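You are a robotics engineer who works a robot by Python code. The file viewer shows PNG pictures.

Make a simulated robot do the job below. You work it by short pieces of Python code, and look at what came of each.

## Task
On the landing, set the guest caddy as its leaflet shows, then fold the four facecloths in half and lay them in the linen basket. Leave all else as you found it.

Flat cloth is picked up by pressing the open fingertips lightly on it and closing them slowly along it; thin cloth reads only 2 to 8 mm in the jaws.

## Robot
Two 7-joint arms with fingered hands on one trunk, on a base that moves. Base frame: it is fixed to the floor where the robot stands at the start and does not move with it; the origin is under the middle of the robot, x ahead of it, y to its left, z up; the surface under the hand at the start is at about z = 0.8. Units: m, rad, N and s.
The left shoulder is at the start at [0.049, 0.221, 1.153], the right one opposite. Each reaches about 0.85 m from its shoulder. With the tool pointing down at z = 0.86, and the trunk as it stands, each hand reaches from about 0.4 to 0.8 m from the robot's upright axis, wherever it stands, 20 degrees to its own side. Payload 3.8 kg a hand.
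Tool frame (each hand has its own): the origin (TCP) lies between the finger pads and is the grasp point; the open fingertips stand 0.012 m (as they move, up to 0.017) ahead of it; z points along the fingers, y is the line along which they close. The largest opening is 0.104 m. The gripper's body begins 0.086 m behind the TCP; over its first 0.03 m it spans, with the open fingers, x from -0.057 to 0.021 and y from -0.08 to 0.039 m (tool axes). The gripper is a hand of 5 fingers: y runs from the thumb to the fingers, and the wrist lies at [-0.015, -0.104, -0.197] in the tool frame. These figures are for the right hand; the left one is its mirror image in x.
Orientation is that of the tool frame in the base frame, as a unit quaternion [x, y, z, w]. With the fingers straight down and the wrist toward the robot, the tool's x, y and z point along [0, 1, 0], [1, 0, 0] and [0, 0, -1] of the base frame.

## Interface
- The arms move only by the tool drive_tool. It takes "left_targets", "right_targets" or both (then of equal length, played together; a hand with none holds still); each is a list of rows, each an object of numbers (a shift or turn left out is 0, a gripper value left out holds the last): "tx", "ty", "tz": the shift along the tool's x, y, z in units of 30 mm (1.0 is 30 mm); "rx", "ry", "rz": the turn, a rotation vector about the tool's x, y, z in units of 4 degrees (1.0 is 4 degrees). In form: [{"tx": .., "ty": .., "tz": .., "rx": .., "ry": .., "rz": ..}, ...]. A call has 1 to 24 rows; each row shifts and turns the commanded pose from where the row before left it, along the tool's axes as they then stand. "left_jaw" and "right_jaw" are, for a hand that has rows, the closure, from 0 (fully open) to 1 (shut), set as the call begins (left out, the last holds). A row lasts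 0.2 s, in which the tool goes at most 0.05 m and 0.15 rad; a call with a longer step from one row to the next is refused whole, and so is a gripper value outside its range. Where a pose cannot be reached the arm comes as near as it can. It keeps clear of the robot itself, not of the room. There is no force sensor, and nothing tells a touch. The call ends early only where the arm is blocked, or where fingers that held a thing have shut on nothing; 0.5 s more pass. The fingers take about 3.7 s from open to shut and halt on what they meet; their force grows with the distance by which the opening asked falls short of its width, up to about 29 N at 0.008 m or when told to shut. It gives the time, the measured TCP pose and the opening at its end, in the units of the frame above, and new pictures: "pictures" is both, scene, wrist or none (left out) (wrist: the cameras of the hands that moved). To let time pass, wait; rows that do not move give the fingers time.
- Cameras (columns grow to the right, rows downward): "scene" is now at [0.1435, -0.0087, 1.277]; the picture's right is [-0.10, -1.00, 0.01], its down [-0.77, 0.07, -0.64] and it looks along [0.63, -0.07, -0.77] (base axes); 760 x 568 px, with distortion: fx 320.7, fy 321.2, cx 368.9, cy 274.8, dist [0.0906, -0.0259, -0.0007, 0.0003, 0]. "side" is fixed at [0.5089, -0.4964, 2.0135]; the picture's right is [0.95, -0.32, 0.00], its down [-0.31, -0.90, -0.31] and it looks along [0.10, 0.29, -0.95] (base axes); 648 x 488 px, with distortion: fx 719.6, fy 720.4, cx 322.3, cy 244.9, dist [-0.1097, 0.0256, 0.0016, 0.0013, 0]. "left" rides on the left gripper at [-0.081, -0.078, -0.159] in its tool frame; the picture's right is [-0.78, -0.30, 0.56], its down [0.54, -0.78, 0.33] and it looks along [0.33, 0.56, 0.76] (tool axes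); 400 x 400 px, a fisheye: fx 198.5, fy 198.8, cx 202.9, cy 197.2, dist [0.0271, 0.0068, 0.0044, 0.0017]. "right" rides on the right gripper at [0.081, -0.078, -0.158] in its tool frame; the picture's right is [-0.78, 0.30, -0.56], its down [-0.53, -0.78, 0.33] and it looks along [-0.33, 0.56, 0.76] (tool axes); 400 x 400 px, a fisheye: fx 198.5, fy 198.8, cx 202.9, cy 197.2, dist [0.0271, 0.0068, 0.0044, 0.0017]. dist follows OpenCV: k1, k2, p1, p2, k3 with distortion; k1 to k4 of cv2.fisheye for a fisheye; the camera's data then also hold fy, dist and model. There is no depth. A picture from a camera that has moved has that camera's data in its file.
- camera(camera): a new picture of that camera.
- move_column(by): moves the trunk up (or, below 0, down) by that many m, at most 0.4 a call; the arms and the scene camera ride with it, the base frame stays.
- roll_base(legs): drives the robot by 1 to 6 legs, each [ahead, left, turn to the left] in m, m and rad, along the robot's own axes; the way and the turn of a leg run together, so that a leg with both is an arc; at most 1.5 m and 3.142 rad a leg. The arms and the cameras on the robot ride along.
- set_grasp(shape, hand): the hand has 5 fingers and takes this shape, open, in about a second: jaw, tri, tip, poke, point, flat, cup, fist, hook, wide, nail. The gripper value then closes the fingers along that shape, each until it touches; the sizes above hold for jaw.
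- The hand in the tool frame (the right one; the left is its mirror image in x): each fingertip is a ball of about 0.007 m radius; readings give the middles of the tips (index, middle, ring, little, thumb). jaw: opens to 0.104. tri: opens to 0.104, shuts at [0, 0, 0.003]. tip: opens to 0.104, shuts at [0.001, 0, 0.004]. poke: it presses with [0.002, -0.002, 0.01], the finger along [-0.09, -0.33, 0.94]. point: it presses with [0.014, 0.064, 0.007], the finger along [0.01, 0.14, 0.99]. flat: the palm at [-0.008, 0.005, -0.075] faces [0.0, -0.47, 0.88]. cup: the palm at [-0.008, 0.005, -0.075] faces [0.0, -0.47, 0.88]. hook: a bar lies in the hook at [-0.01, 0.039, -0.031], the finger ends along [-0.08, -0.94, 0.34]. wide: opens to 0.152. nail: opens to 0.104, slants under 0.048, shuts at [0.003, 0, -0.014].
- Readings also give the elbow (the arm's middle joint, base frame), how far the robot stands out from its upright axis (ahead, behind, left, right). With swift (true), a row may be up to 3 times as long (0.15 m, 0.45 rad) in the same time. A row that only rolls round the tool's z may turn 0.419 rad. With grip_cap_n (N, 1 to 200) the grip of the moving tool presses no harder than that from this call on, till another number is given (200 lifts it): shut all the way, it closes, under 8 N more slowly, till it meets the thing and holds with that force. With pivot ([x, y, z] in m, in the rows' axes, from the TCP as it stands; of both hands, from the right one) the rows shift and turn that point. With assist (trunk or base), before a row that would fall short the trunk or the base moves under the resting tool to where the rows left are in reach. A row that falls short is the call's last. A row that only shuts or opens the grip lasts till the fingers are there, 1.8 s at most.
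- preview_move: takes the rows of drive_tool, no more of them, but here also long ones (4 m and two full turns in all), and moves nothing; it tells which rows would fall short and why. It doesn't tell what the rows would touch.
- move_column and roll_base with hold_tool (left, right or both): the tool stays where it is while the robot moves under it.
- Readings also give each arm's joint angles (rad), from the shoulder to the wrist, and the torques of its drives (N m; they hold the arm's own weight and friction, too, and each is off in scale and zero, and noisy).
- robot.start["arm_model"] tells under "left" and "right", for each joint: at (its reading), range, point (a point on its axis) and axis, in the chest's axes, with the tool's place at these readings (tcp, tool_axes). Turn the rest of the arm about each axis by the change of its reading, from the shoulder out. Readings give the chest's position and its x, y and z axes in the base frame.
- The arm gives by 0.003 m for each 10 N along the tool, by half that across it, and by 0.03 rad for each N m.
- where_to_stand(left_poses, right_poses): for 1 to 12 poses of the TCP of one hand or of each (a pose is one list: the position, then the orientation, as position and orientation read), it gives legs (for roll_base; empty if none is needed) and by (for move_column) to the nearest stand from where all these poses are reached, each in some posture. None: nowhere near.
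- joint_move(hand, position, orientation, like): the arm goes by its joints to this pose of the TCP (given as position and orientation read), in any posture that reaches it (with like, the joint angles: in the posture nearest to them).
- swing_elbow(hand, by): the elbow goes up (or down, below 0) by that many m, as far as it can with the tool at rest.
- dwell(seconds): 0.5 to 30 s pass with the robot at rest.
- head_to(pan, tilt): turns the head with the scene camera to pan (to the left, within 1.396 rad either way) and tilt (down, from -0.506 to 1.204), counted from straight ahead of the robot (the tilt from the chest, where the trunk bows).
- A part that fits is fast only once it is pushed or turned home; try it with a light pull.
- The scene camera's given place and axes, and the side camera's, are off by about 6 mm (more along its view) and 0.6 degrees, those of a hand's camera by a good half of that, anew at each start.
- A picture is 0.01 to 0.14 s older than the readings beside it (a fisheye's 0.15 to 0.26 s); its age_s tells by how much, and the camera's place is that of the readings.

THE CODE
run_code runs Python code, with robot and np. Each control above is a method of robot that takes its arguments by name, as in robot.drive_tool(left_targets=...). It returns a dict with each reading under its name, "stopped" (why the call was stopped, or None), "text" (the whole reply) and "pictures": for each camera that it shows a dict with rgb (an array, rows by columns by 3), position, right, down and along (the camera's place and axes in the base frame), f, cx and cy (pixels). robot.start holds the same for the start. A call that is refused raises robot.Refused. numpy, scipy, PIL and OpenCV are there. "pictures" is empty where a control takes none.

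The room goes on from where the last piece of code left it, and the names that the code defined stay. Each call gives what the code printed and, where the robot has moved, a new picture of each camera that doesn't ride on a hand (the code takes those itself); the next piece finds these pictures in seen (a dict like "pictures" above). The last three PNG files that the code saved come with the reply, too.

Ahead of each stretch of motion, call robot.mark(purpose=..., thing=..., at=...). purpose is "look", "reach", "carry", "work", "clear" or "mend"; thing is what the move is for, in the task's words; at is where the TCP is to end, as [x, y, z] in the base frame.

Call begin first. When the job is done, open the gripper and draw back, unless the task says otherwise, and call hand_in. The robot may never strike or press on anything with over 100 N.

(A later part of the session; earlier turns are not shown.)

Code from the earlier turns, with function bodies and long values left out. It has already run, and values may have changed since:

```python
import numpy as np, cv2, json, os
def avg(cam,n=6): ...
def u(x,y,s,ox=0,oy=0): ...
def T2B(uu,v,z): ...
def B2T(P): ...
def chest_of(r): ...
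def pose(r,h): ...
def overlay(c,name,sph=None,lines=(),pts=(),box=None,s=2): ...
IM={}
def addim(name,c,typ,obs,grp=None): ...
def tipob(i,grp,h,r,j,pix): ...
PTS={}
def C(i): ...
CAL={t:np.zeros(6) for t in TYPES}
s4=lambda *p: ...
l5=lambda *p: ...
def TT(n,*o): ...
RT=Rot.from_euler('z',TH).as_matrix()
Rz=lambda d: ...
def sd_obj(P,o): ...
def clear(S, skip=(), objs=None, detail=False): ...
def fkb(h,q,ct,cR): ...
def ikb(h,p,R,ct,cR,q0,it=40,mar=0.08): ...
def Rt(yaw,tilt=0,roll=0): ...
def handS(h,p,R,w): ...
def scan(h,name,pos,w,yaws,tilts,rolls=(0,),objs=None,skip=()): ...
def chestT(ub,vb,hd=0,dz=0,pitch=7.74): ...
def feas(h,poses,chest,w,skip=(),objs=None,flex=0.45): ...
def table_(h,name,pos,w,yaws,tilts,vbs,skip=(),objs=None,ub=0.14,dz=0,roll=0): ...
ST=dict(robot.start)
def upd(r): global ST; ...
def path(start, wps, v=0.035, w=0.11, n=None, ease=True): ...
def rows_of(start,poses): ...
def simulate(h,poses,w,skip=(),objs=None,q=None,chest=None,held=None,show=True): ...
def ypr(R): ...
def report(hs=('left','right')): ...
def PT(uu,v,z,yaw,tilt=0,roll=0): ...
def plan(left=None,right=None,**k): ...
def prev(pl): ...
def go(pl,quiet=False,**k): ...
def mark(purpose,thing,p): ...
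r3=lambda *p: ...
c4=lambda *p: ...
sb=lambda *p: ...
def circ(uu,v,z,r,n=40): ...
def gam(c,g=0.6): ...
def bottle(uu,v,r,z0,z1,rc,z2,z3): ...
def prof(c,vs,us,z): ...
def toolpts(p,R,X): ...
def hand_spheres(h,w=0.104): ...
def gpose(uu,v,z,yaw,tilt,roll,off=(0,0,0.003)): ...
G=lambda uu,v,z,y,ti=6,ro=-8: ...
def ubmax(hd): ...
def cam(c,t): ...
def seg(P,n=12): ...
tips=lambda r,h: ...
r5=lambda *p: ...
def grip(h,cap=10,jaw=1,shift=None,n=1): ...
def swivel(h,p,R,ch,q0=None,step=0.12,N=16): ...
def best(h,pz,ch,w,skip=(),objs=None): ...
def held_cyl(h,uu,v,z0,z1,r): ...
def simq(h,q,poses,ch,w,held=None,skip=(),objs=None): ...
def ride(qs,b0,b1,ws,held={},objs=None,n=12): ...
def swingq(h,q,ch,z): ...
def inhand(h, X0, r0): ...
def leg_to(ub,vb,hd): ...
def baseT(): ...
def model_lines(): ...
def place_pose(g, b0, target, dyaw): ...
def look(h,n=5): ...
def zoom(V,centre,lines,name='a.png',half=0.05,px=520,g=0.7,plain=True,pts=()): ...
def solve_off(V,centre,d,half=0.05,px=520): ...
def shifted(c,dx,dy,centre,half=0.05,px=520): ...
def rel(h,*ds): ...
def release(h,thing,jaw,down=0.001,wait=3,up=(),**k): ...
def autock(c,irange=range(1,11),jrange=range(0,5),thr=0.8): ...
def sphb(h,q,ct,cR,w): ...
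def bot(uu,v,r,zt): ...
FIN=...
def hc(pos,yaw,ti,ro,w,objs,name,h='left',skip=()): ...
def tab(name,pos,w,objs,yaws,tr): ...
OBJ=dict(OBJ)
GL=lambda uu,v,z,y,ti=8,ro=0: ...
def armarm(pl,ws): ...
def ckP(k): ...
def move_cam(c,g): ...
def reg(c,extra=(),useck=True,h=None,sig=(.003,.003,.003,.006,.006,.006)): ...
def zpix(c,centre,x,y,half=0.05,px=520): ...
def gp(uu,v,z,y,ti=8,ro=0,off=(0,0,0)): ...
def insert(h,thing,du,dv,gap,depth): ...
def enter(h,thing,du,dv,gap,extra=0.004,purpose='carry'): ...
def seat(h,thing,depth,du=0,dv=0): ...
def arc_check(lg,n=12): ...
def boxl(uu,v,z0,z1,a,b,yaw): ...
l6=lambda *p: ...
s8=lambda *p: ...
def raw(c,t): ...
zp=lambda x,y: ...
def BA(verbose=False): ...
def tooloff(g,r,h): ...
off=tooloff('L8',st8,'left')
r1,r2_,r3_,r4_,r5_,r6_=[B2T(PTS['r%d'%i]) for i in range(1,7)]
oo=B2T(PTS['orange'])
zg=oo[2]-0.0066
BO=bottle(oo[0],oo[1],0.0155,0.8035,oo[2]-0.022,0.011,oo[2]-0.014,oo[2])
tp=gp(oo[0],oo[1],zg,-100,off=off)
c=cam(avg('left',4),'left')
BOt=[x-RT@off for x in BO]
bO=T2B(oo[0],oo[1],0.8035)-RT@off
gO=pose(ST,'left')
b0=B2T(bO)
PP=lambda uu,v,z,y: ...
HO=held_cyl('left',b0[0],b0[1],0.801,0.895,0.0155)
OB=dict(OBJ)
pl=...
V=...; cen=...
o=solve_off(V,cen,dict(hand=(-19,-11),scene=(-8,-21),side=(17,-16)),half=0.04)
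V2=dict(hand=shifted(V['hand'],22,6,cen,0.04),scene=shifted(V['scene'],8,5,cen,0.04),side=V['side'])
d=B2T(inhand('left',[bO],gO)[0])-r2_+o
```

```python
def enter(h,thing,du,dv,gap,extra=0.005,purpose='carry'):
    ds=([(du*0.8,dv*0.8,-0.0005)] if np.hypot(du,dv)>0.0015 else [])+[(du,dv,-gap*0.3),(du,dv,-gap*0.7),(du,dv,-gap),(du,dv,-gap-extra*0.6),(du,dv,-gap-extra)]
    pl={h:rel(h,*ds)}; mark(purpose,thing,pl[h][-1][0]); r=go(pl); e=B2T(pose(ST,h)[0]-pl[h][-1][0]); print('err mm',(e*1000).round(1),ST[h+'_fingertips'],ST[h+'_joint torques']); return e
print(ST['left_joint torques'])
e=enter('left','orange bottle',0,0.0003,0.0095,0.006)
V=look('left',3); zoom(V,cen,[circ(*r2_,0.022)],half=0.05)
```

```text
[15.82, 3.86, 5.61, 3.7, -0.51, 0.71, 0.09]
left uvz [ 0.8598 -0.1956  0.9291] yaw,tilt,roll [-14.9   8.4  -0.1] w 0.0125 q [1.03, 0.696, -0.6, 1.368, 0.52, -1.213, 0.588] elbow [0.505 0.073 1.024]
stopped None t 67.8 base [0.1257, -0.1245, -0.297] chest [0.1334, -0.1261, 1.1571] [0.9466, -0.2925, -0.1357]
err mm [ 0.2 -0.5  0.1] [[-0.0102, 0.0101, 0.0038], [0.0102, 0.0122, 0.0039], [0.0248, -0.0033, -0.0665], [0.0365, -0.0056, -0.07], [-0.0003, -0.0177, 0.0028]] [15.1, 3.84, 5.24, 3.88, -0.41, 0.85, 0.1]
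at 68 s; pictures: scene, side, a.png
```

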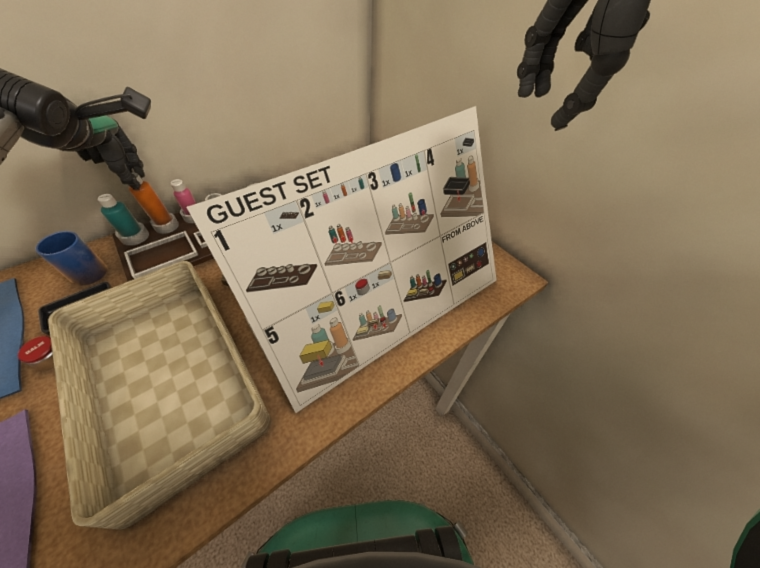

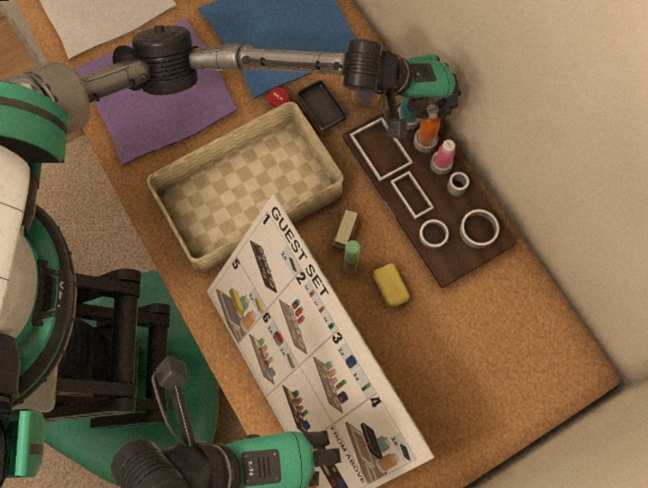

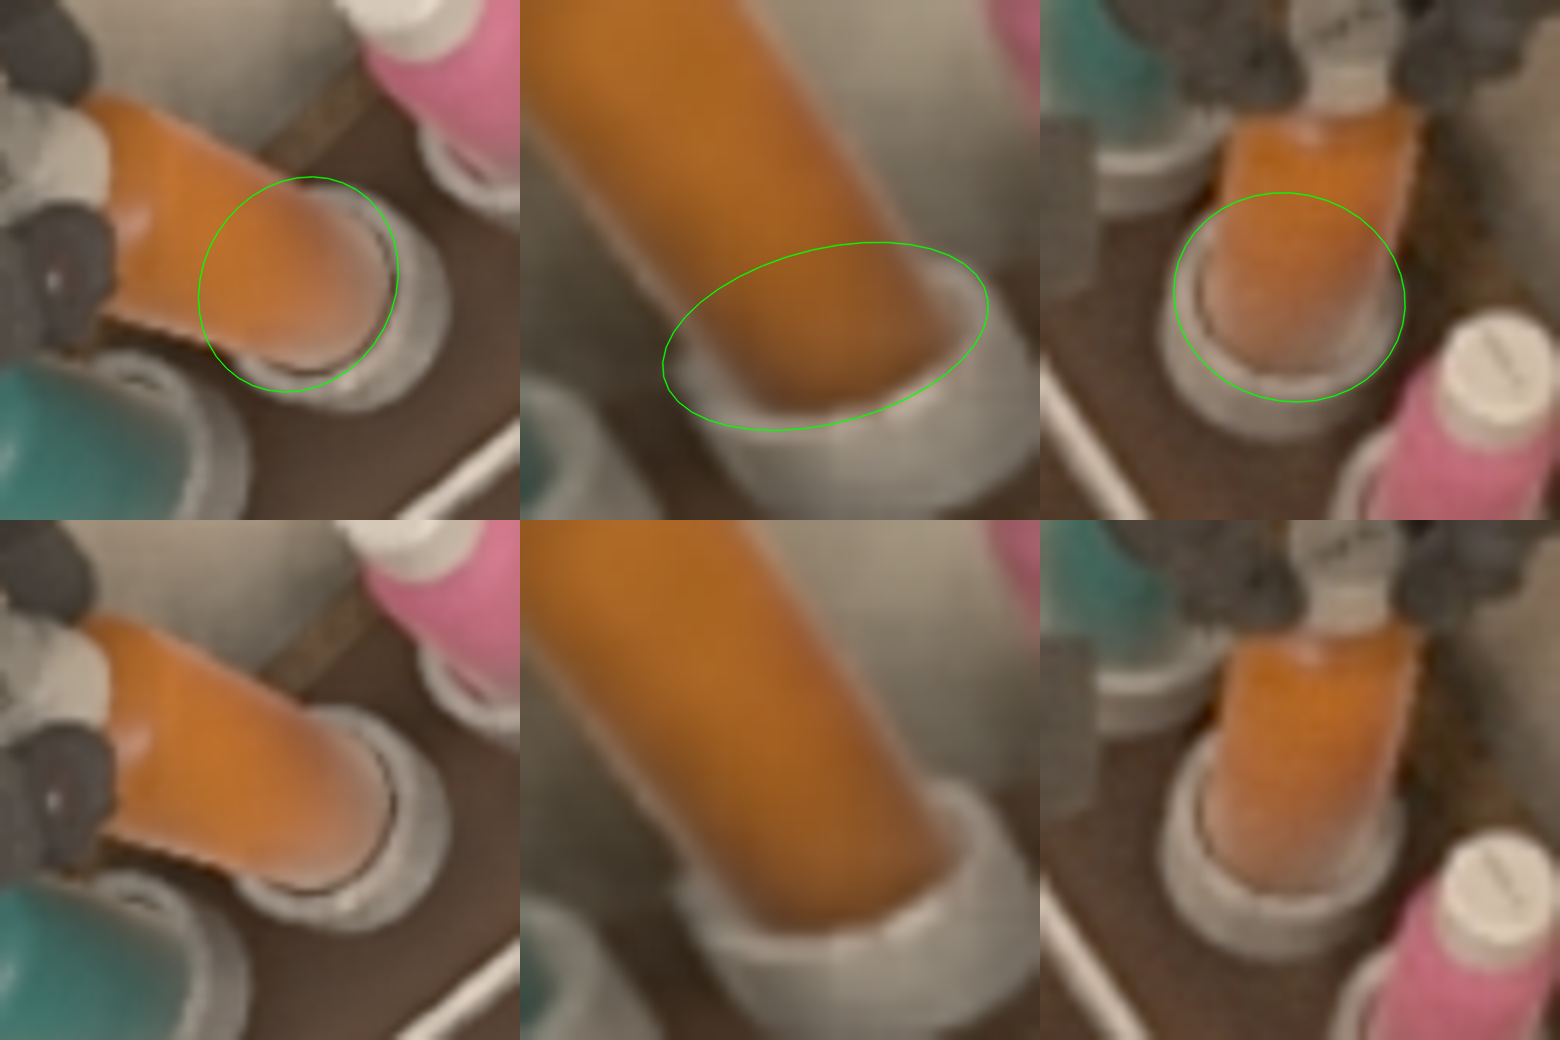

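```python
e=seat('left','orange bottle',0.012)
if e[2]<0.003:
    r=release('left','orange bottle',0.62,down=0.0005,wait=1,up=[(-0.001,0,0.006),(-0.002,0,0.02),(-0.006,0.004,0.04)])
FIN['orange']=bot(r2_[0],r2_[1],0.014,0.922); OBJ['orange']=FIN['orange']
cu=B2T(PTS['cup'])
CUP=[circ(cu[0],cu[1],cu[2],0.0275),circ(cu[0],cu[1],0.804,0.025),circ(cu[0],cu[1],cu[2],0.0245)]
zoom(dict(a=C('L6'),b=C('side0'),c=C('scene6')),T2B(cu[0],cu[1],0.845),CUP,half=0.06,name='a.png')
V=look('left',3); zoom(V,T2B(r2_[0],r2_[1],0.875),bottle(r2_[0],r2_[1],0.016,0.8185,0.90,0.011,0.908,0.922)[1:],half=0.08,name='b.png',plain=False)
ch=chest_of(ST); OB=dict(OBJ); OB.pop('cup')
ps=path(pose(ST,'left'),[gp(0.84,-0.14,0.975,-10,6),gp(0.826,-0.06,0.94,-5,6),gp(cu[0],cu[1],0.905,-5,6),gp(cu[0],cu[1],0.868,-5,6)],v=0.02)
q1,w,e,el,rr=simq('left',ST['left_joint angles'],ps,ch,0.075,None,('cup',),OBJ); print(q1.round(2),w,e,el,rr)
for y in (-20,-30,-40):
    ps2=path(ps[-1],[gp(0.815,-0.05,0.92,-5,6),gp(0.78,-0.10,0.955,-12,6),gp(0.775,-0.28,0.955,y,6),gp(0.835,-0.38,0.93,y,6),gp(r5_[0],r5_[1],0.91,y,6),gp(r5_[0],r5_[1],0.883,y,6)],v=0.02)
    q2,w,e,el,rr=simq('left',q1,ps2,ch,0.056,None,('cup','wallB'),OBJ); print(y,q2.round(2),w,e,el,rr)
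```

```text
left uvz [ 0.86   -0.1947  0.9178] yaw,tilt,roll [-14.9   8.4  -0.1] w 0.0135 q [1.011, 0.695, -0.602, 1.363, 0.511, -1.192, 0.593] elbow [0.503 0.074 1.02 ]
stopped None t 68.6 base [0.1257, -0.1245, -0.297] chest [0.1334, -0.1262, 1.1571] [0.9466, -0.2925, -0.1358]
err mm [0.2 0.9 0.7] [15.08, 4.37, 6.13, 3.86, -0.45, 0.86, 0.09]
left uvz [ 0.8539 -0.1908  0.9576] yaw,tilt,roll [-14.9   8.4  -0.1] w 0.0393 q [1.052, 0.714, -0.576, 1.417, 0.541, -1.281, 0.578] elbow [0.508 0.077 1.031]
stopped None t 71.2 base [0.1257, -0.1245, -0.297] chest [0.1334, -0.1262, 1.1571] [0.9466, -0.2925, -0.1357]
[ 0.6   1.04 -0.4   1.64  0.61 -1.14  0.77] (0.0173, 'wallB', 6, 0) 9.042442653149021e-16 [0.45 0.19 1.02] 0.46725343760361804
-20 [ 1.33  0.15 -0.79  0.65  0.39 -1.01  0.59] (0.035, 'ring_cup', 19, 25) 1.2375321535448876e-13 [ 0.5  -0.1   1.06] 0.6063810286666664
-30 [ 1.32  0.18 -0.76  0.67  0.53 -0.95  0.35] (0.035, 'ring_cup', 19, 25) 1.0491207575630854e-13 [ 0.5  -0.09  1.06] 0.6053600598511956
-40 [ 1.33  0.19 -0.73  0.62  0.7  -0.9   0.06] (0.035, 'ring_cup', 19, 25) 9.869807904478047e-13 [ 0.51 -0.09  1.07] 0.6088412960186943
at 71 s; pictures: scene, side, a.png, b.png
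```

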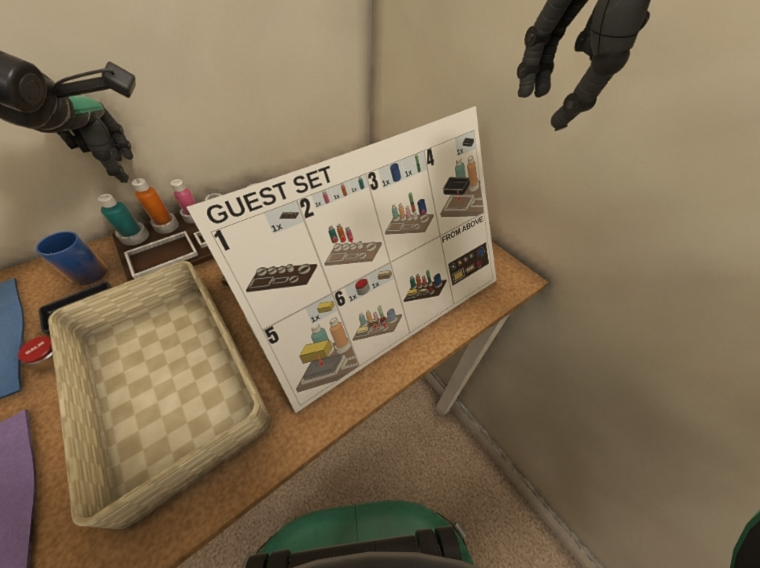

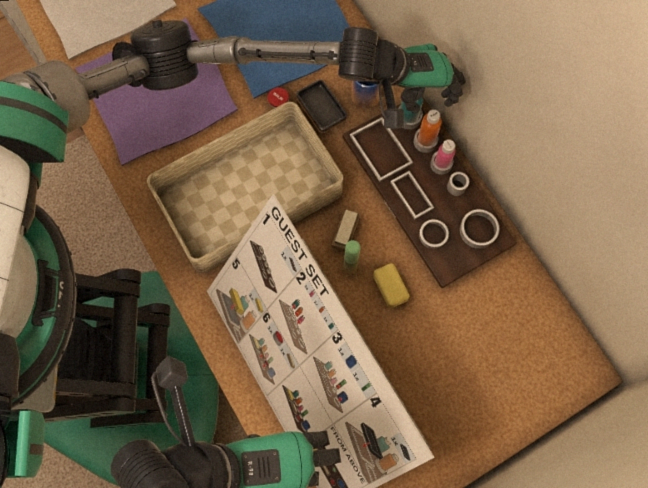

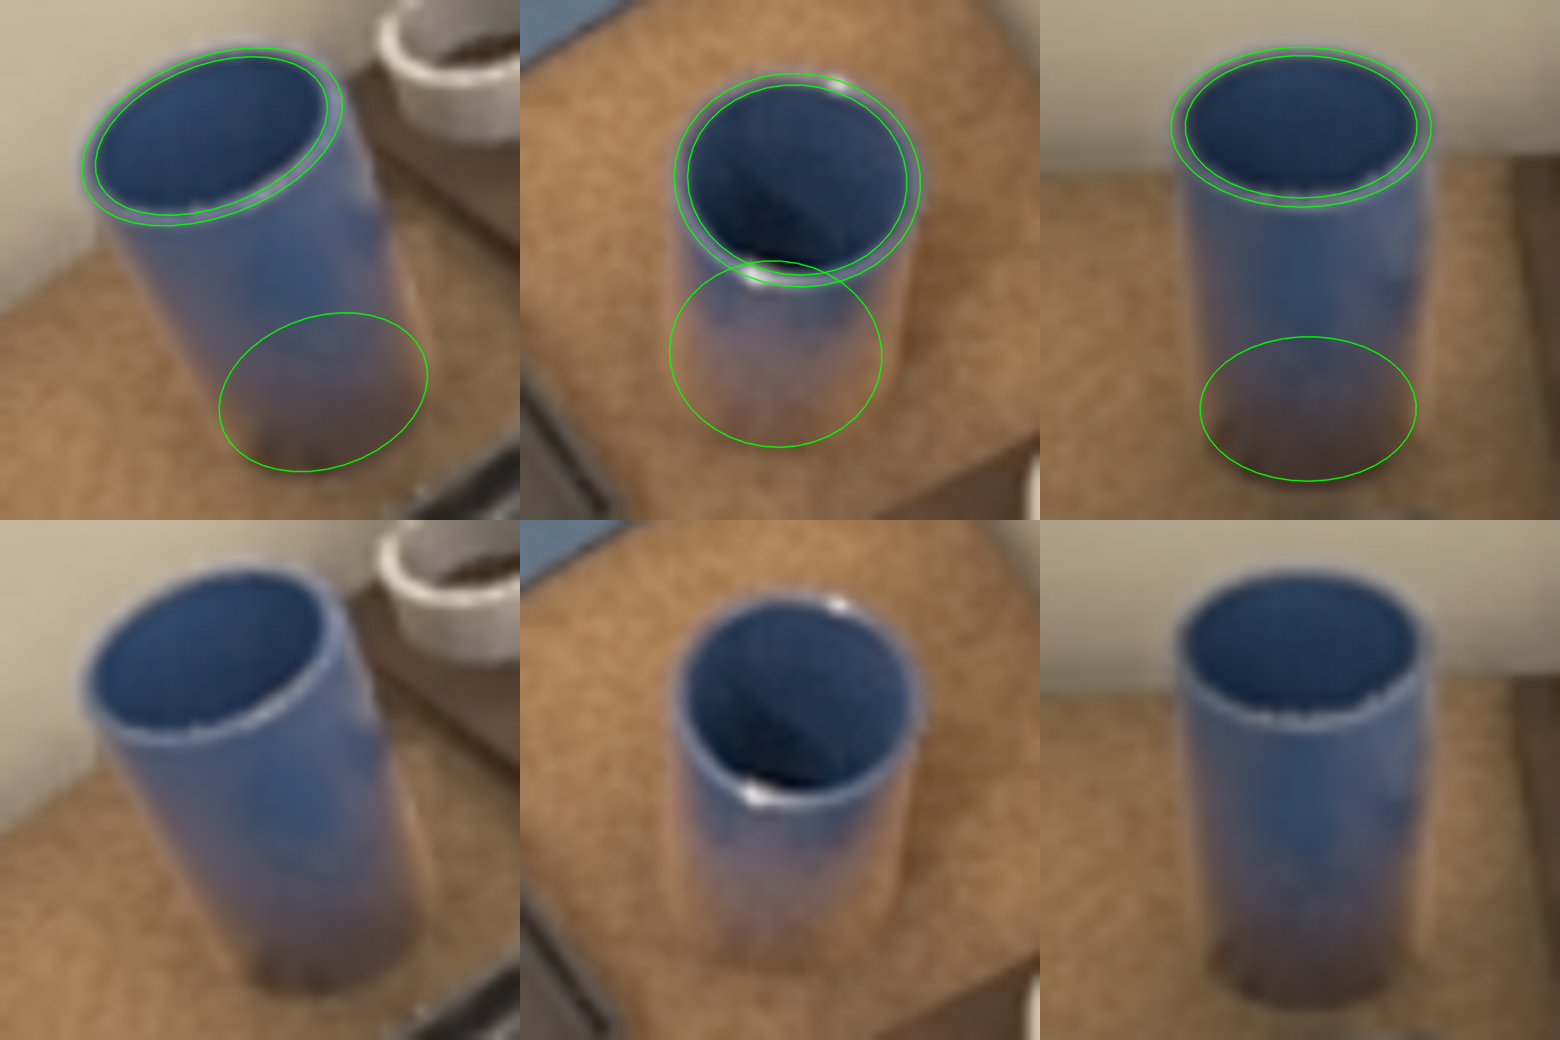

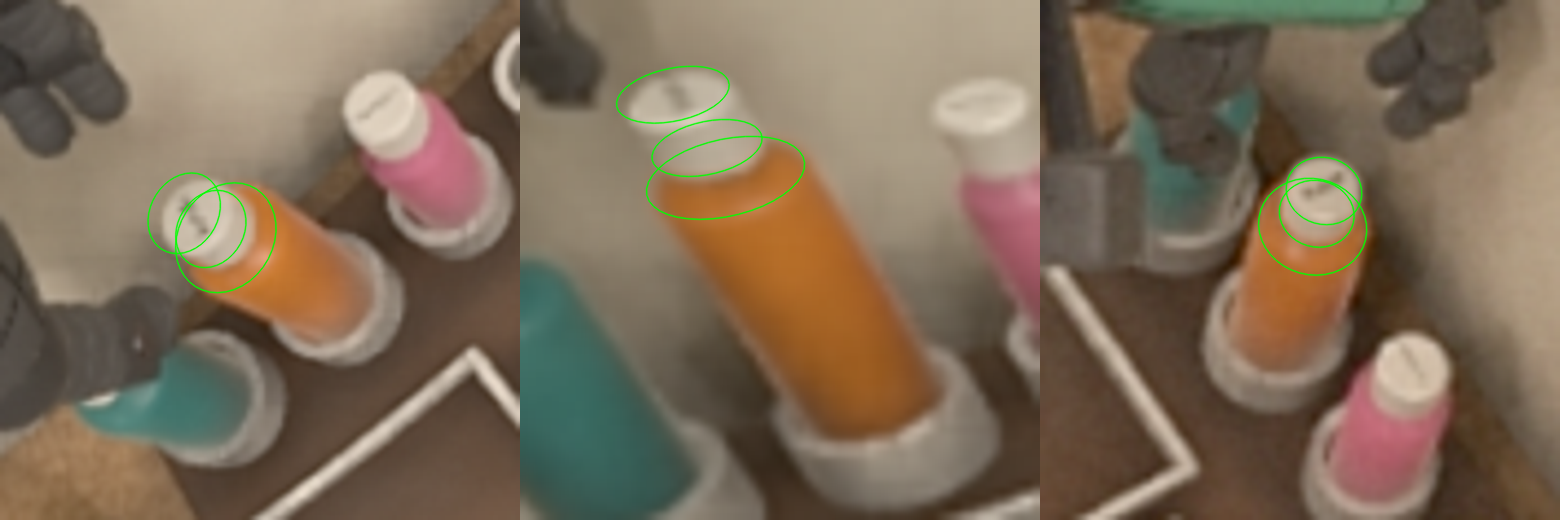

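```python
GO=(0,-0.0005,0.0035)
off=np.array([0.002,0,0.001])
OBJ['cup']=('c',cu[0],cu[1],0.027,cu[2])
prev(dict(left=[gp(0.78,-0.2,0.97,-20,10),gp(r5_[0],r5_[1],0.92,-25,10),gp(r5_[0],r5_[1],0.88,-25,10)]))
pl=plan(left=[gp(0.84,-0.14,0.972,-10,10),gp(0.826,-0.062,0.94,-5,10),gp(cu[0],cu[1],0.903,-5,10,off=off)],v=0.03)
simulate('left',pl['left'],0.078)
mark('reach','blue cup',gp(cu[0],cu[1],0.866,-5,10)[0])
r=go(pl,left_jaw=0.25); print(ST['left_fingertips'])
V=look('left',4); V.pop('scene'); cen=T2B(cu[0],cu[1],0.87)
CUP=[circ(cu[0],cu[1],cu[2],0.027),circ(cu[0],cu[1],0.804,0.0265),circ(cu[0],cu[1],cu[2],0.0245)]
zoom(V,cen,CUP,half=0.07,px=600,pts=tips(ST,'left')[[0,1,4]])
DF=seg([PTS[k] for k in ('dfFL','dfFR','dfNR','dfNL','dfFL')],4); BF=seg([PTS[k] for k in ('bfFL','bfFR','bfNR','bfNL','bfFL')],4)
overlay(gam(V['hand']),'b.png',lines=[DF,BF,circ(*r4_,0.0175),circ(*r5_,0.0335),circ(*r6_,0.025)],s=3)
```

```text
every row is in reach
left n 9 worst [((0.0166, 'cup', 19), 8, 2.558678820693087e-16), ((0.0174, 'wallB', 6), 0, 2.6488264492266283e-16), ((0.0216, 'cup', 19), 7, 1.8571295072834273e-16)] maxerr 0.0000 
   q [ 0.58  1.11 -0.37  1.73  0.6  -1.15  0.83] elbow [0.448 0.2   1.037] reach 0.447
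left uvz [ 0.8213 -0.0495  0.9056] yaw,tilt,roll [-5.1 10.  -0.2] w 0.0769 q [0.579, 1.114, -0.377, 1.737, 0.602, -1.14, 0.831] elbow [0.448 0.201 1.039]
stopped None t 73.4 base [0.1257, -0.1245, -0.297] chest [0.1332, -0.1261, 1.1573] [0.9466, -0.2926, -0.1354]
[[-0.009, 0.0461, 0.0037], [0.0077, 0.0465, 0.0044], [0.026, -0.0071, -0.0545], [0.0376, -0.0083, -0.0621], [-0.0008, -0.0472, 0.003]]
at 73 s; pictures: scene, side, a.png, b.png
```

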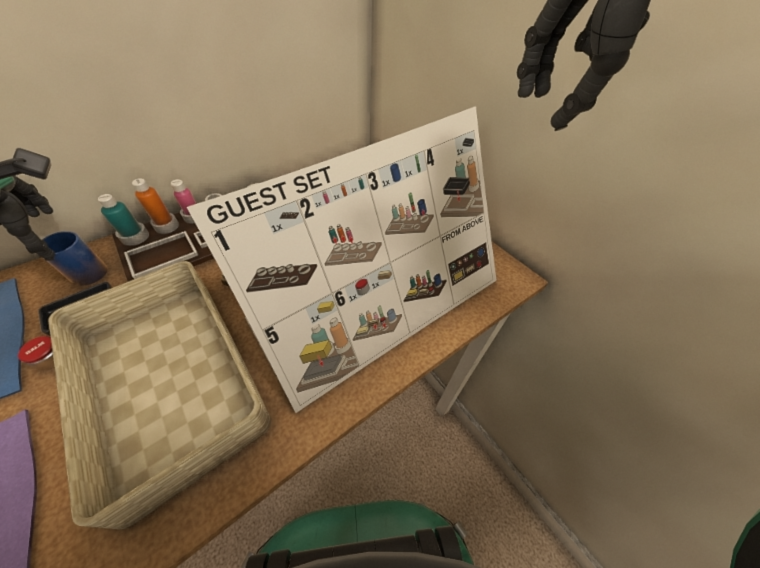

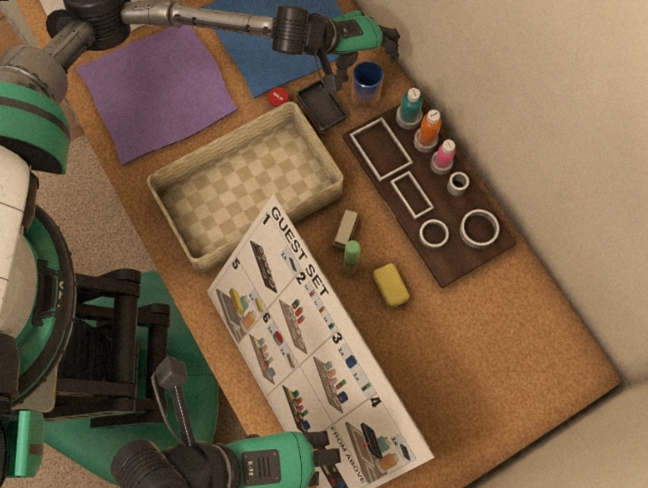

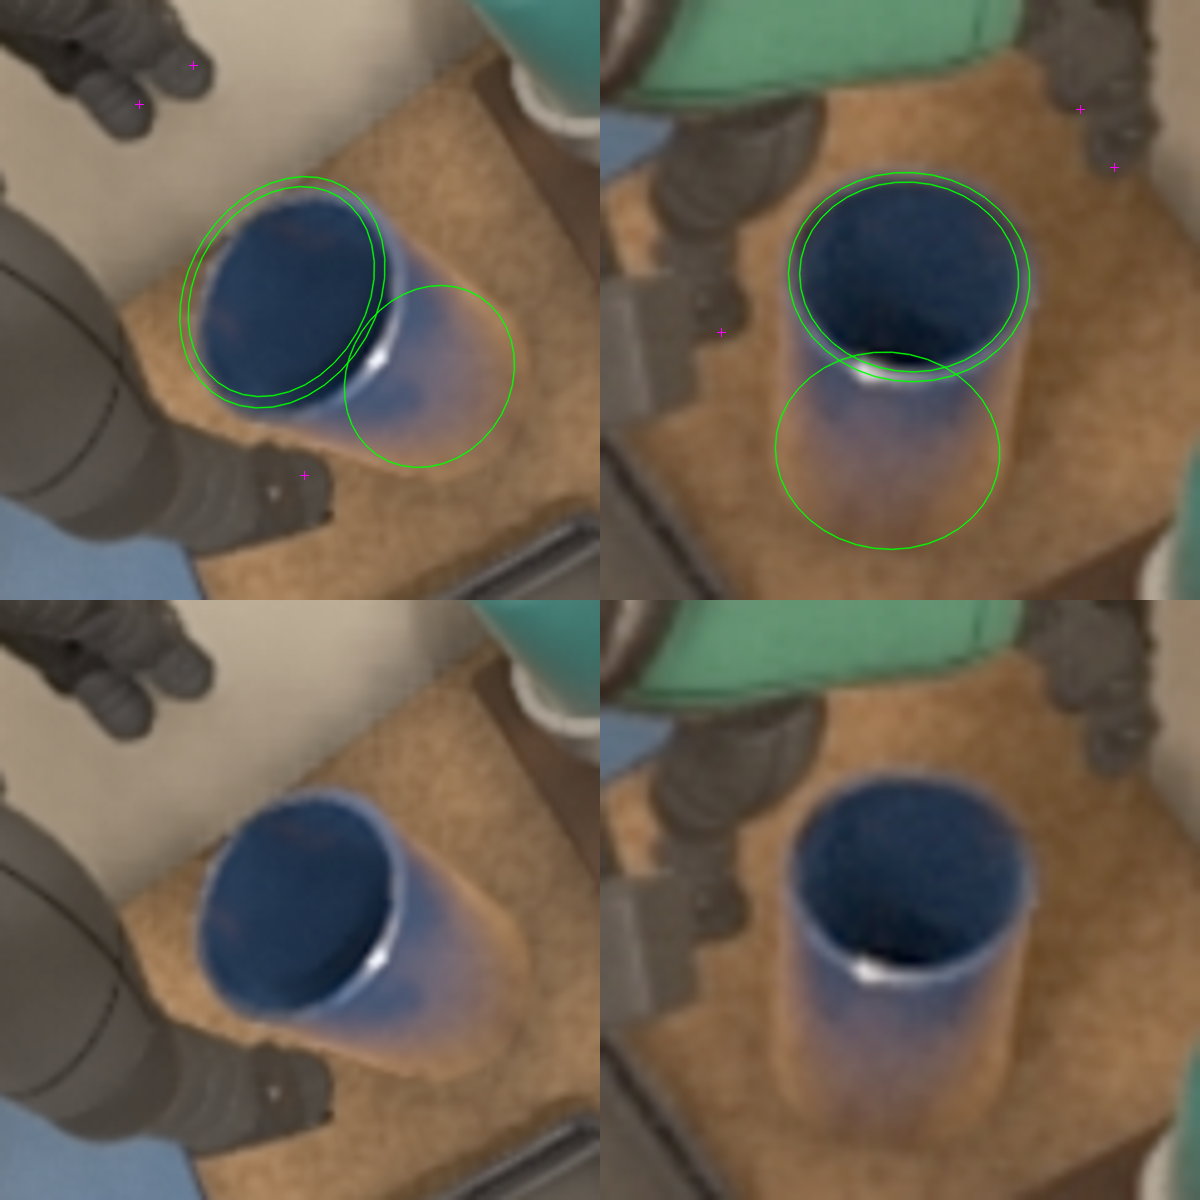

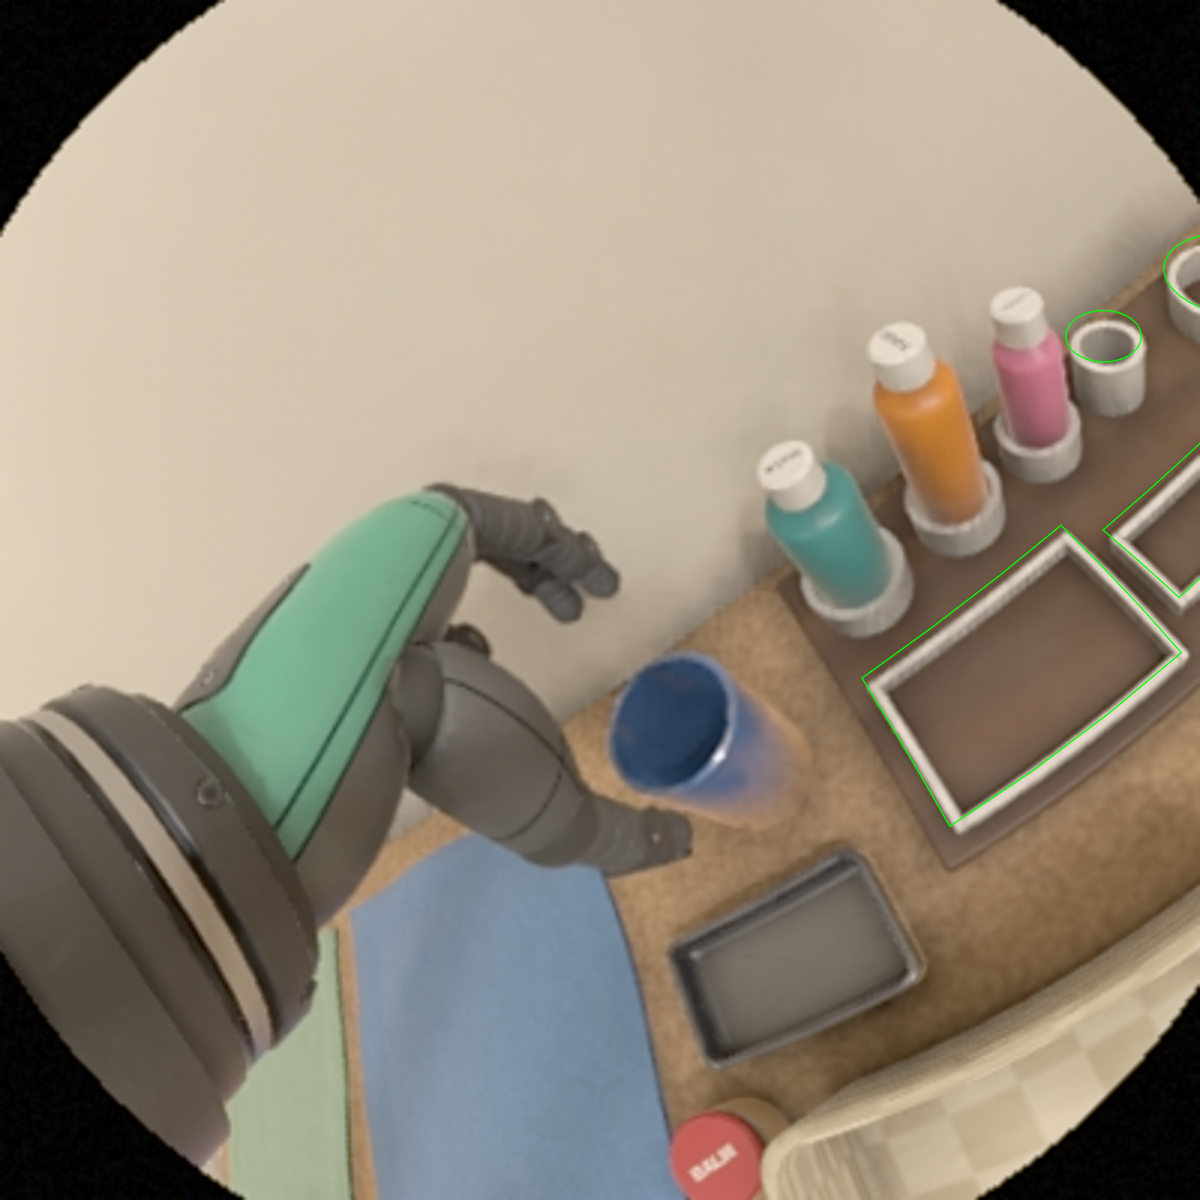

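```python
L9=raw(V['hand'],'left'); st9=dict(ST)
zp=lambda x,y:zpix(V['hand'],cen,x,y,0.07,600)
addim('L9',L9,'left',dict(cup=zp(301,305),dfFL=r3(868,687),dfFR=r3(1067,534),dfNR=r3(1190,656),dfNL=r3(958,835),r4=r3(1107,344),bfFL=r3(1110,540),balm=r3(716,1162),dFL=r3(669,950),dFR=r3(853,846),dNR=r3(922,968),dNL=r3(716,1067)))
for k,p in dict(dFL=(284,161),dFR=(386,296),dNR=(288,364),dNL=(187,212),balm=(113,227)).items(): IM['side0']['obs'][k]=s4(*p)
IM['scene6']['obs']['balm']=u(646,535,2); IM['L0']['obs']['balm']=l5(181,859)
for j,p in ((0,(186,72)),(1,(128,112)),(4,(298,482))):
    for _ in range(2): tipob('L9','L9','left',st9,j,zp(*p))
BA(); 
for k in ('r4','r5','r6','green','cup','balm','dfFL','dfFR','dfNR','dfNL','dFL','dFR','dNR','dNL'): print(k,B2T(PTS[k]))
off=tooloff('L9',st9,'left'); print('off',off,CAL['left'])
r1,r2_,r3_,r4_,r5_,r6_=[B2T(PTS['r%d'%i]) for i in range(1,7)]; cu=B2T(PTS['cup'])
CUP=[circ(cu[0],cu[1],cu[2],0.027),circ(cu[0],cu[1],0.804,0.027),circ(cu[0],cu[1],cu[2],0.0245)]
zoom(dict(a=C('L9'),b=cam(raw(V['side'],'side'),'side')),cen,CUP,half=0.07,px=600,plain=False,pts=tips(ST,'left')[[0,1,4]]+RT@off)
```

```text
r4 [ 0.8597 -0.2993  0.8457]
r5 [ 0.8449 -0.3875  0.8358]
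r6 [ 0.7711 -0.3537  0.8296]
green [ 0.6162 -0.3252  0.9269]
cup [ 0.8228 -0.05    0.8805]
balm [0.6717 0.0186 0.8313]
dfFL [ 0.817  -0.1142  0.8248]
dfFR [ 0.8157 -0.2202  0.8237]
dfNR [ 0.7452 -0.22    0.8222]
dfNL [ 0.7471 -0.1127  0.8218]
dFL [0.7609 0.0111 0.8263]
dFR [ 0.7621 -0.0784  0.8328]
dNR [ 0.7113 -0.0765  0.8116]
dNL [0.708  0.0115 0.8217]
off [0.002  0.001  0.0047] [ 0.0014  0.0006 -0.0017  0.0037 -0.0069  0.0025]
at 73 s; pictures: a.png
```

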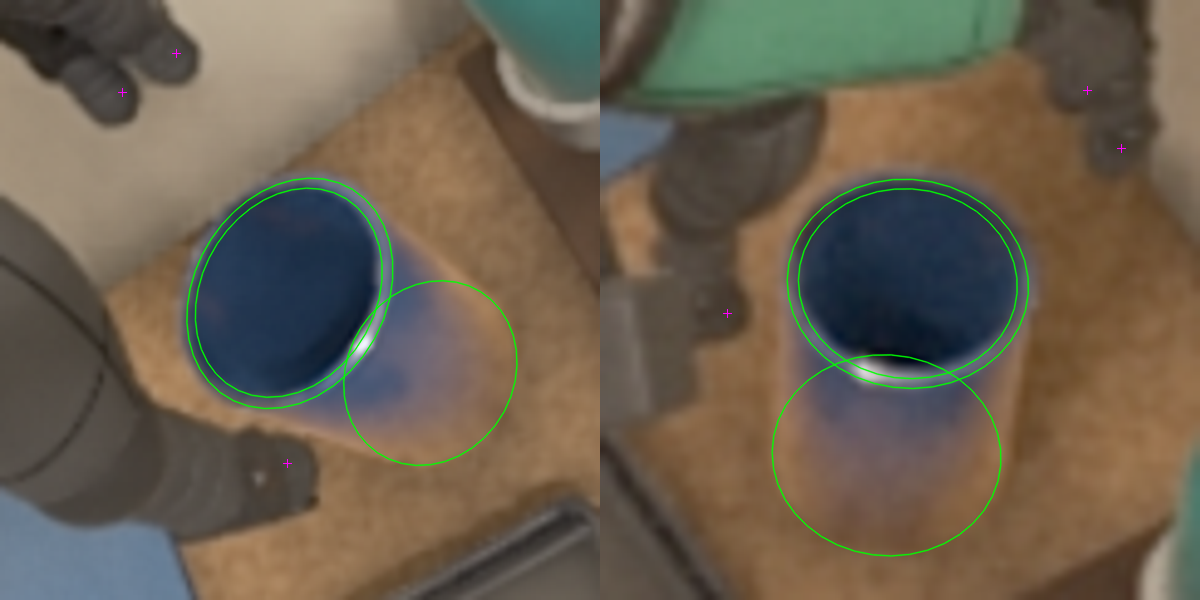

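```python
cx,cy=cu[0]+0.0004,cu[1]+0.0005
tp=gp(cx,cy,0.866,-5,10,off=off)
pl=plan(left=[gp(cx,cy,0.888,-5,10,off=off),tp],v=0.014); r=go(pl); print(B2T(tp[0]))
r=grip('left',10,n=1)
gC=pose(ST,'left'); bC=T2B(cx,cy,0.8035)-RT@off; b0=B2T(bC)
CUPt=[x-RT@off for x in (circ(cx,cy,0.8035,0.027),circ(cx,cy,cu[2],0.027))]
PP=lambda uu,v,z,y: place_pose(gC,bC,(uu,v,z),y+5)
HC=held_cyl('left',b0[0],b0[1],0.79,0.885,0.028); OB=dict(OBJ); OB.pop('cup')
pl=plan(left=[PP(b0[0]-0.004,b0[1],0.83,-5),PP(0.79,-0.075,0.868,-10),PP(0.775,-0.18,0.88,-18),PP(0.785,-0.31,0.875,-25),PP(0.83,-0.375,0.858,-25),PP(r5_[0]-0.003,r5_[1]-0.001,0.841,-25)],v=0.035)
simulate('left',pl['left'],0.056,objs=OB,held=HC,skip=('table','ring_cup','wallB')); simulate('left',pl['left'],0.056,objs=OB); prev(pl)
c=cam(avg('left',3),'left'); zoom(dict(a=c),cen,CUPt,half=0.07,pts=tips(ST,'left')[[0,1,4]])
```

```text
left uvz [ 0.8211 -0.0502  0.864 ] yaw,tilt,roll [-5.2 10.1  0.3] w 0.0769 q [0.536, 1.087, -0.424, 1.696, 0.531, -1.059, 0.874] elbow [0.443 0.199 1.029]
stopped None t 74.8 base [0.1257, -0.1245, -0.297] chest [0.1333, -0.1258, 1.1584] [0.9468, -0.2926, -0.1343]
[ 0.821  -0.0505  0.8649]
left uvz [ 0.8211 -0.0499  0.8649] yaw,tilt,roll [-5.2 10.1  0.3] w 0.0495 q [0.536, 1.087, -0.424, 1.696, 0.532, -1.061, 0.874] elbow [0.443 0.199 1.029]
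stopped None t 76.7 base [0.1257, -0.1245, -0.297] chest [0.1331, -0.1258, 1.1584] [0.9468, -0.2926, -0.1342]
[[-0.0089, 0.0327, 0.004], [0.0087, 0.0324, 0.0038], [0.0254, -0.0067, -0.0617], [0.0362, -0.0081, -0.0669], [0.0, -0.0332, 0.0026]]
left n 15 worst [((0.0142, 'caddy', 58), 14, 3.3340940689339366e-16), ((0.0219, 'caddy', 58), 13, 6.735694523902167e-16), ((0.0292, 'caddy', 58), 0, 6.581628553203157e-16)] maxerr 0.0000 
   q [ 1.27  0.23 -0.78  0.86  0.4  -1.01  0.55] elbow [ 0.505 -0.073  1.05 ] reach 0.589
left n 15 worst [((0.0327, 'wallB', 7), 14, 3.3340940689339366e-16), ((0.0372, 'wallB', 7), 13, 6.735694523902167e-16), ((0.0386, 'orange', 5), 6, 2.564258956040944e-16)] maxerr 0.0000 
   q [ 1.27  0.23 -0.78  0.86  0.4  -1.01  0.55] elbow [ 0.505 -0.073  1.05 ] reach 0.589
every row is in reach
at 77 s; pictures: scene, side, a.png
```

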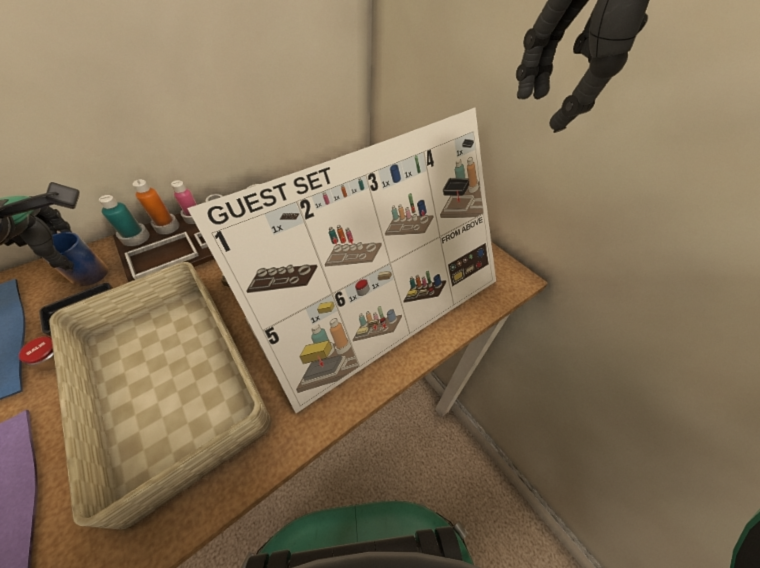

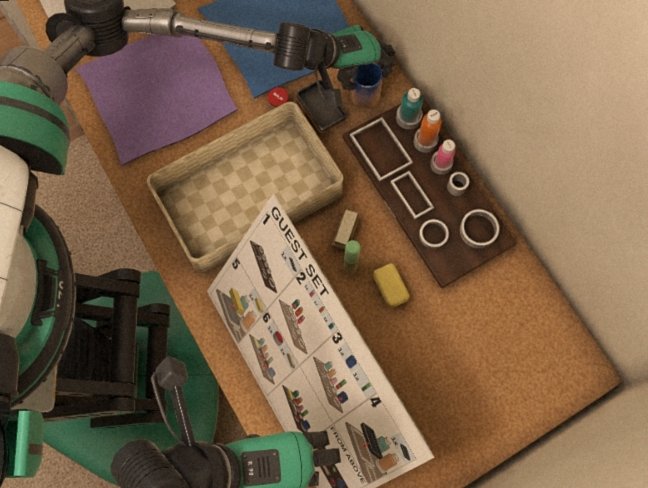

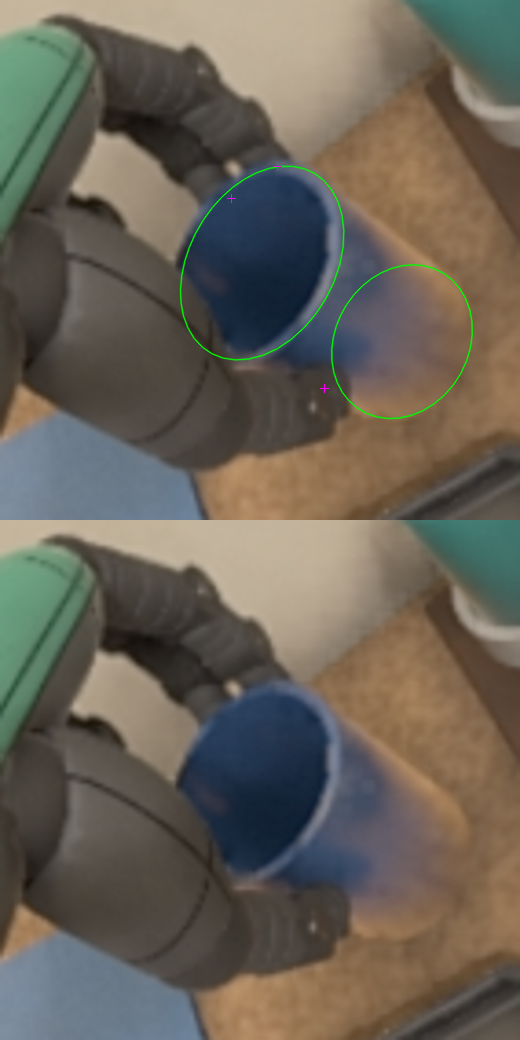

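```python
mark('carry','blue cup',PP(r5_[0],r5_[1],0.815,-25)[0]); r=go(pl); print(ST['left_fingertips'])
V=look('left',6); V.pop('scene'); cen=T2B(r5_[0],r5_[1],0.85)
zoom(V,cen,inhand('left',CUPt,gC)+[circ(*r5_,0.0335),circ(*r5_,0.0295),circ(*r6_,0.025)],half=0.055,px=700)
print(B2T(inhand('left',[bC],gC)[0])-r5_)
```

```text
left uvz [ 0.8425 -0.3883  0.9076] yaw,tilt,roll [-25.1  10.2   0.2] w 0.0488 q [1.267, 0.23, -0.771, 0.862, 0.393, -1.014, 0.545] elbow [ 0.504 -0.074  1.048]
stopped None t 80.2 base [0.1257, -0.1245, -0.297] chest [0.1337, -0.1263, 1.1575] [0.9466, -0.2925, -0.1354]
[[-0.0089, 0.0327, 0.004], [0.0093, 0.031, 0.0042], [0.0246, -0.0056, -0.0654], [0.037, -0.0063, -0.071], [-0.0018, -0.0331, 0.0029]]
[-0.0026 -0.0015  0.0058]
at 80 s; pictures: scene, side, a.png
```

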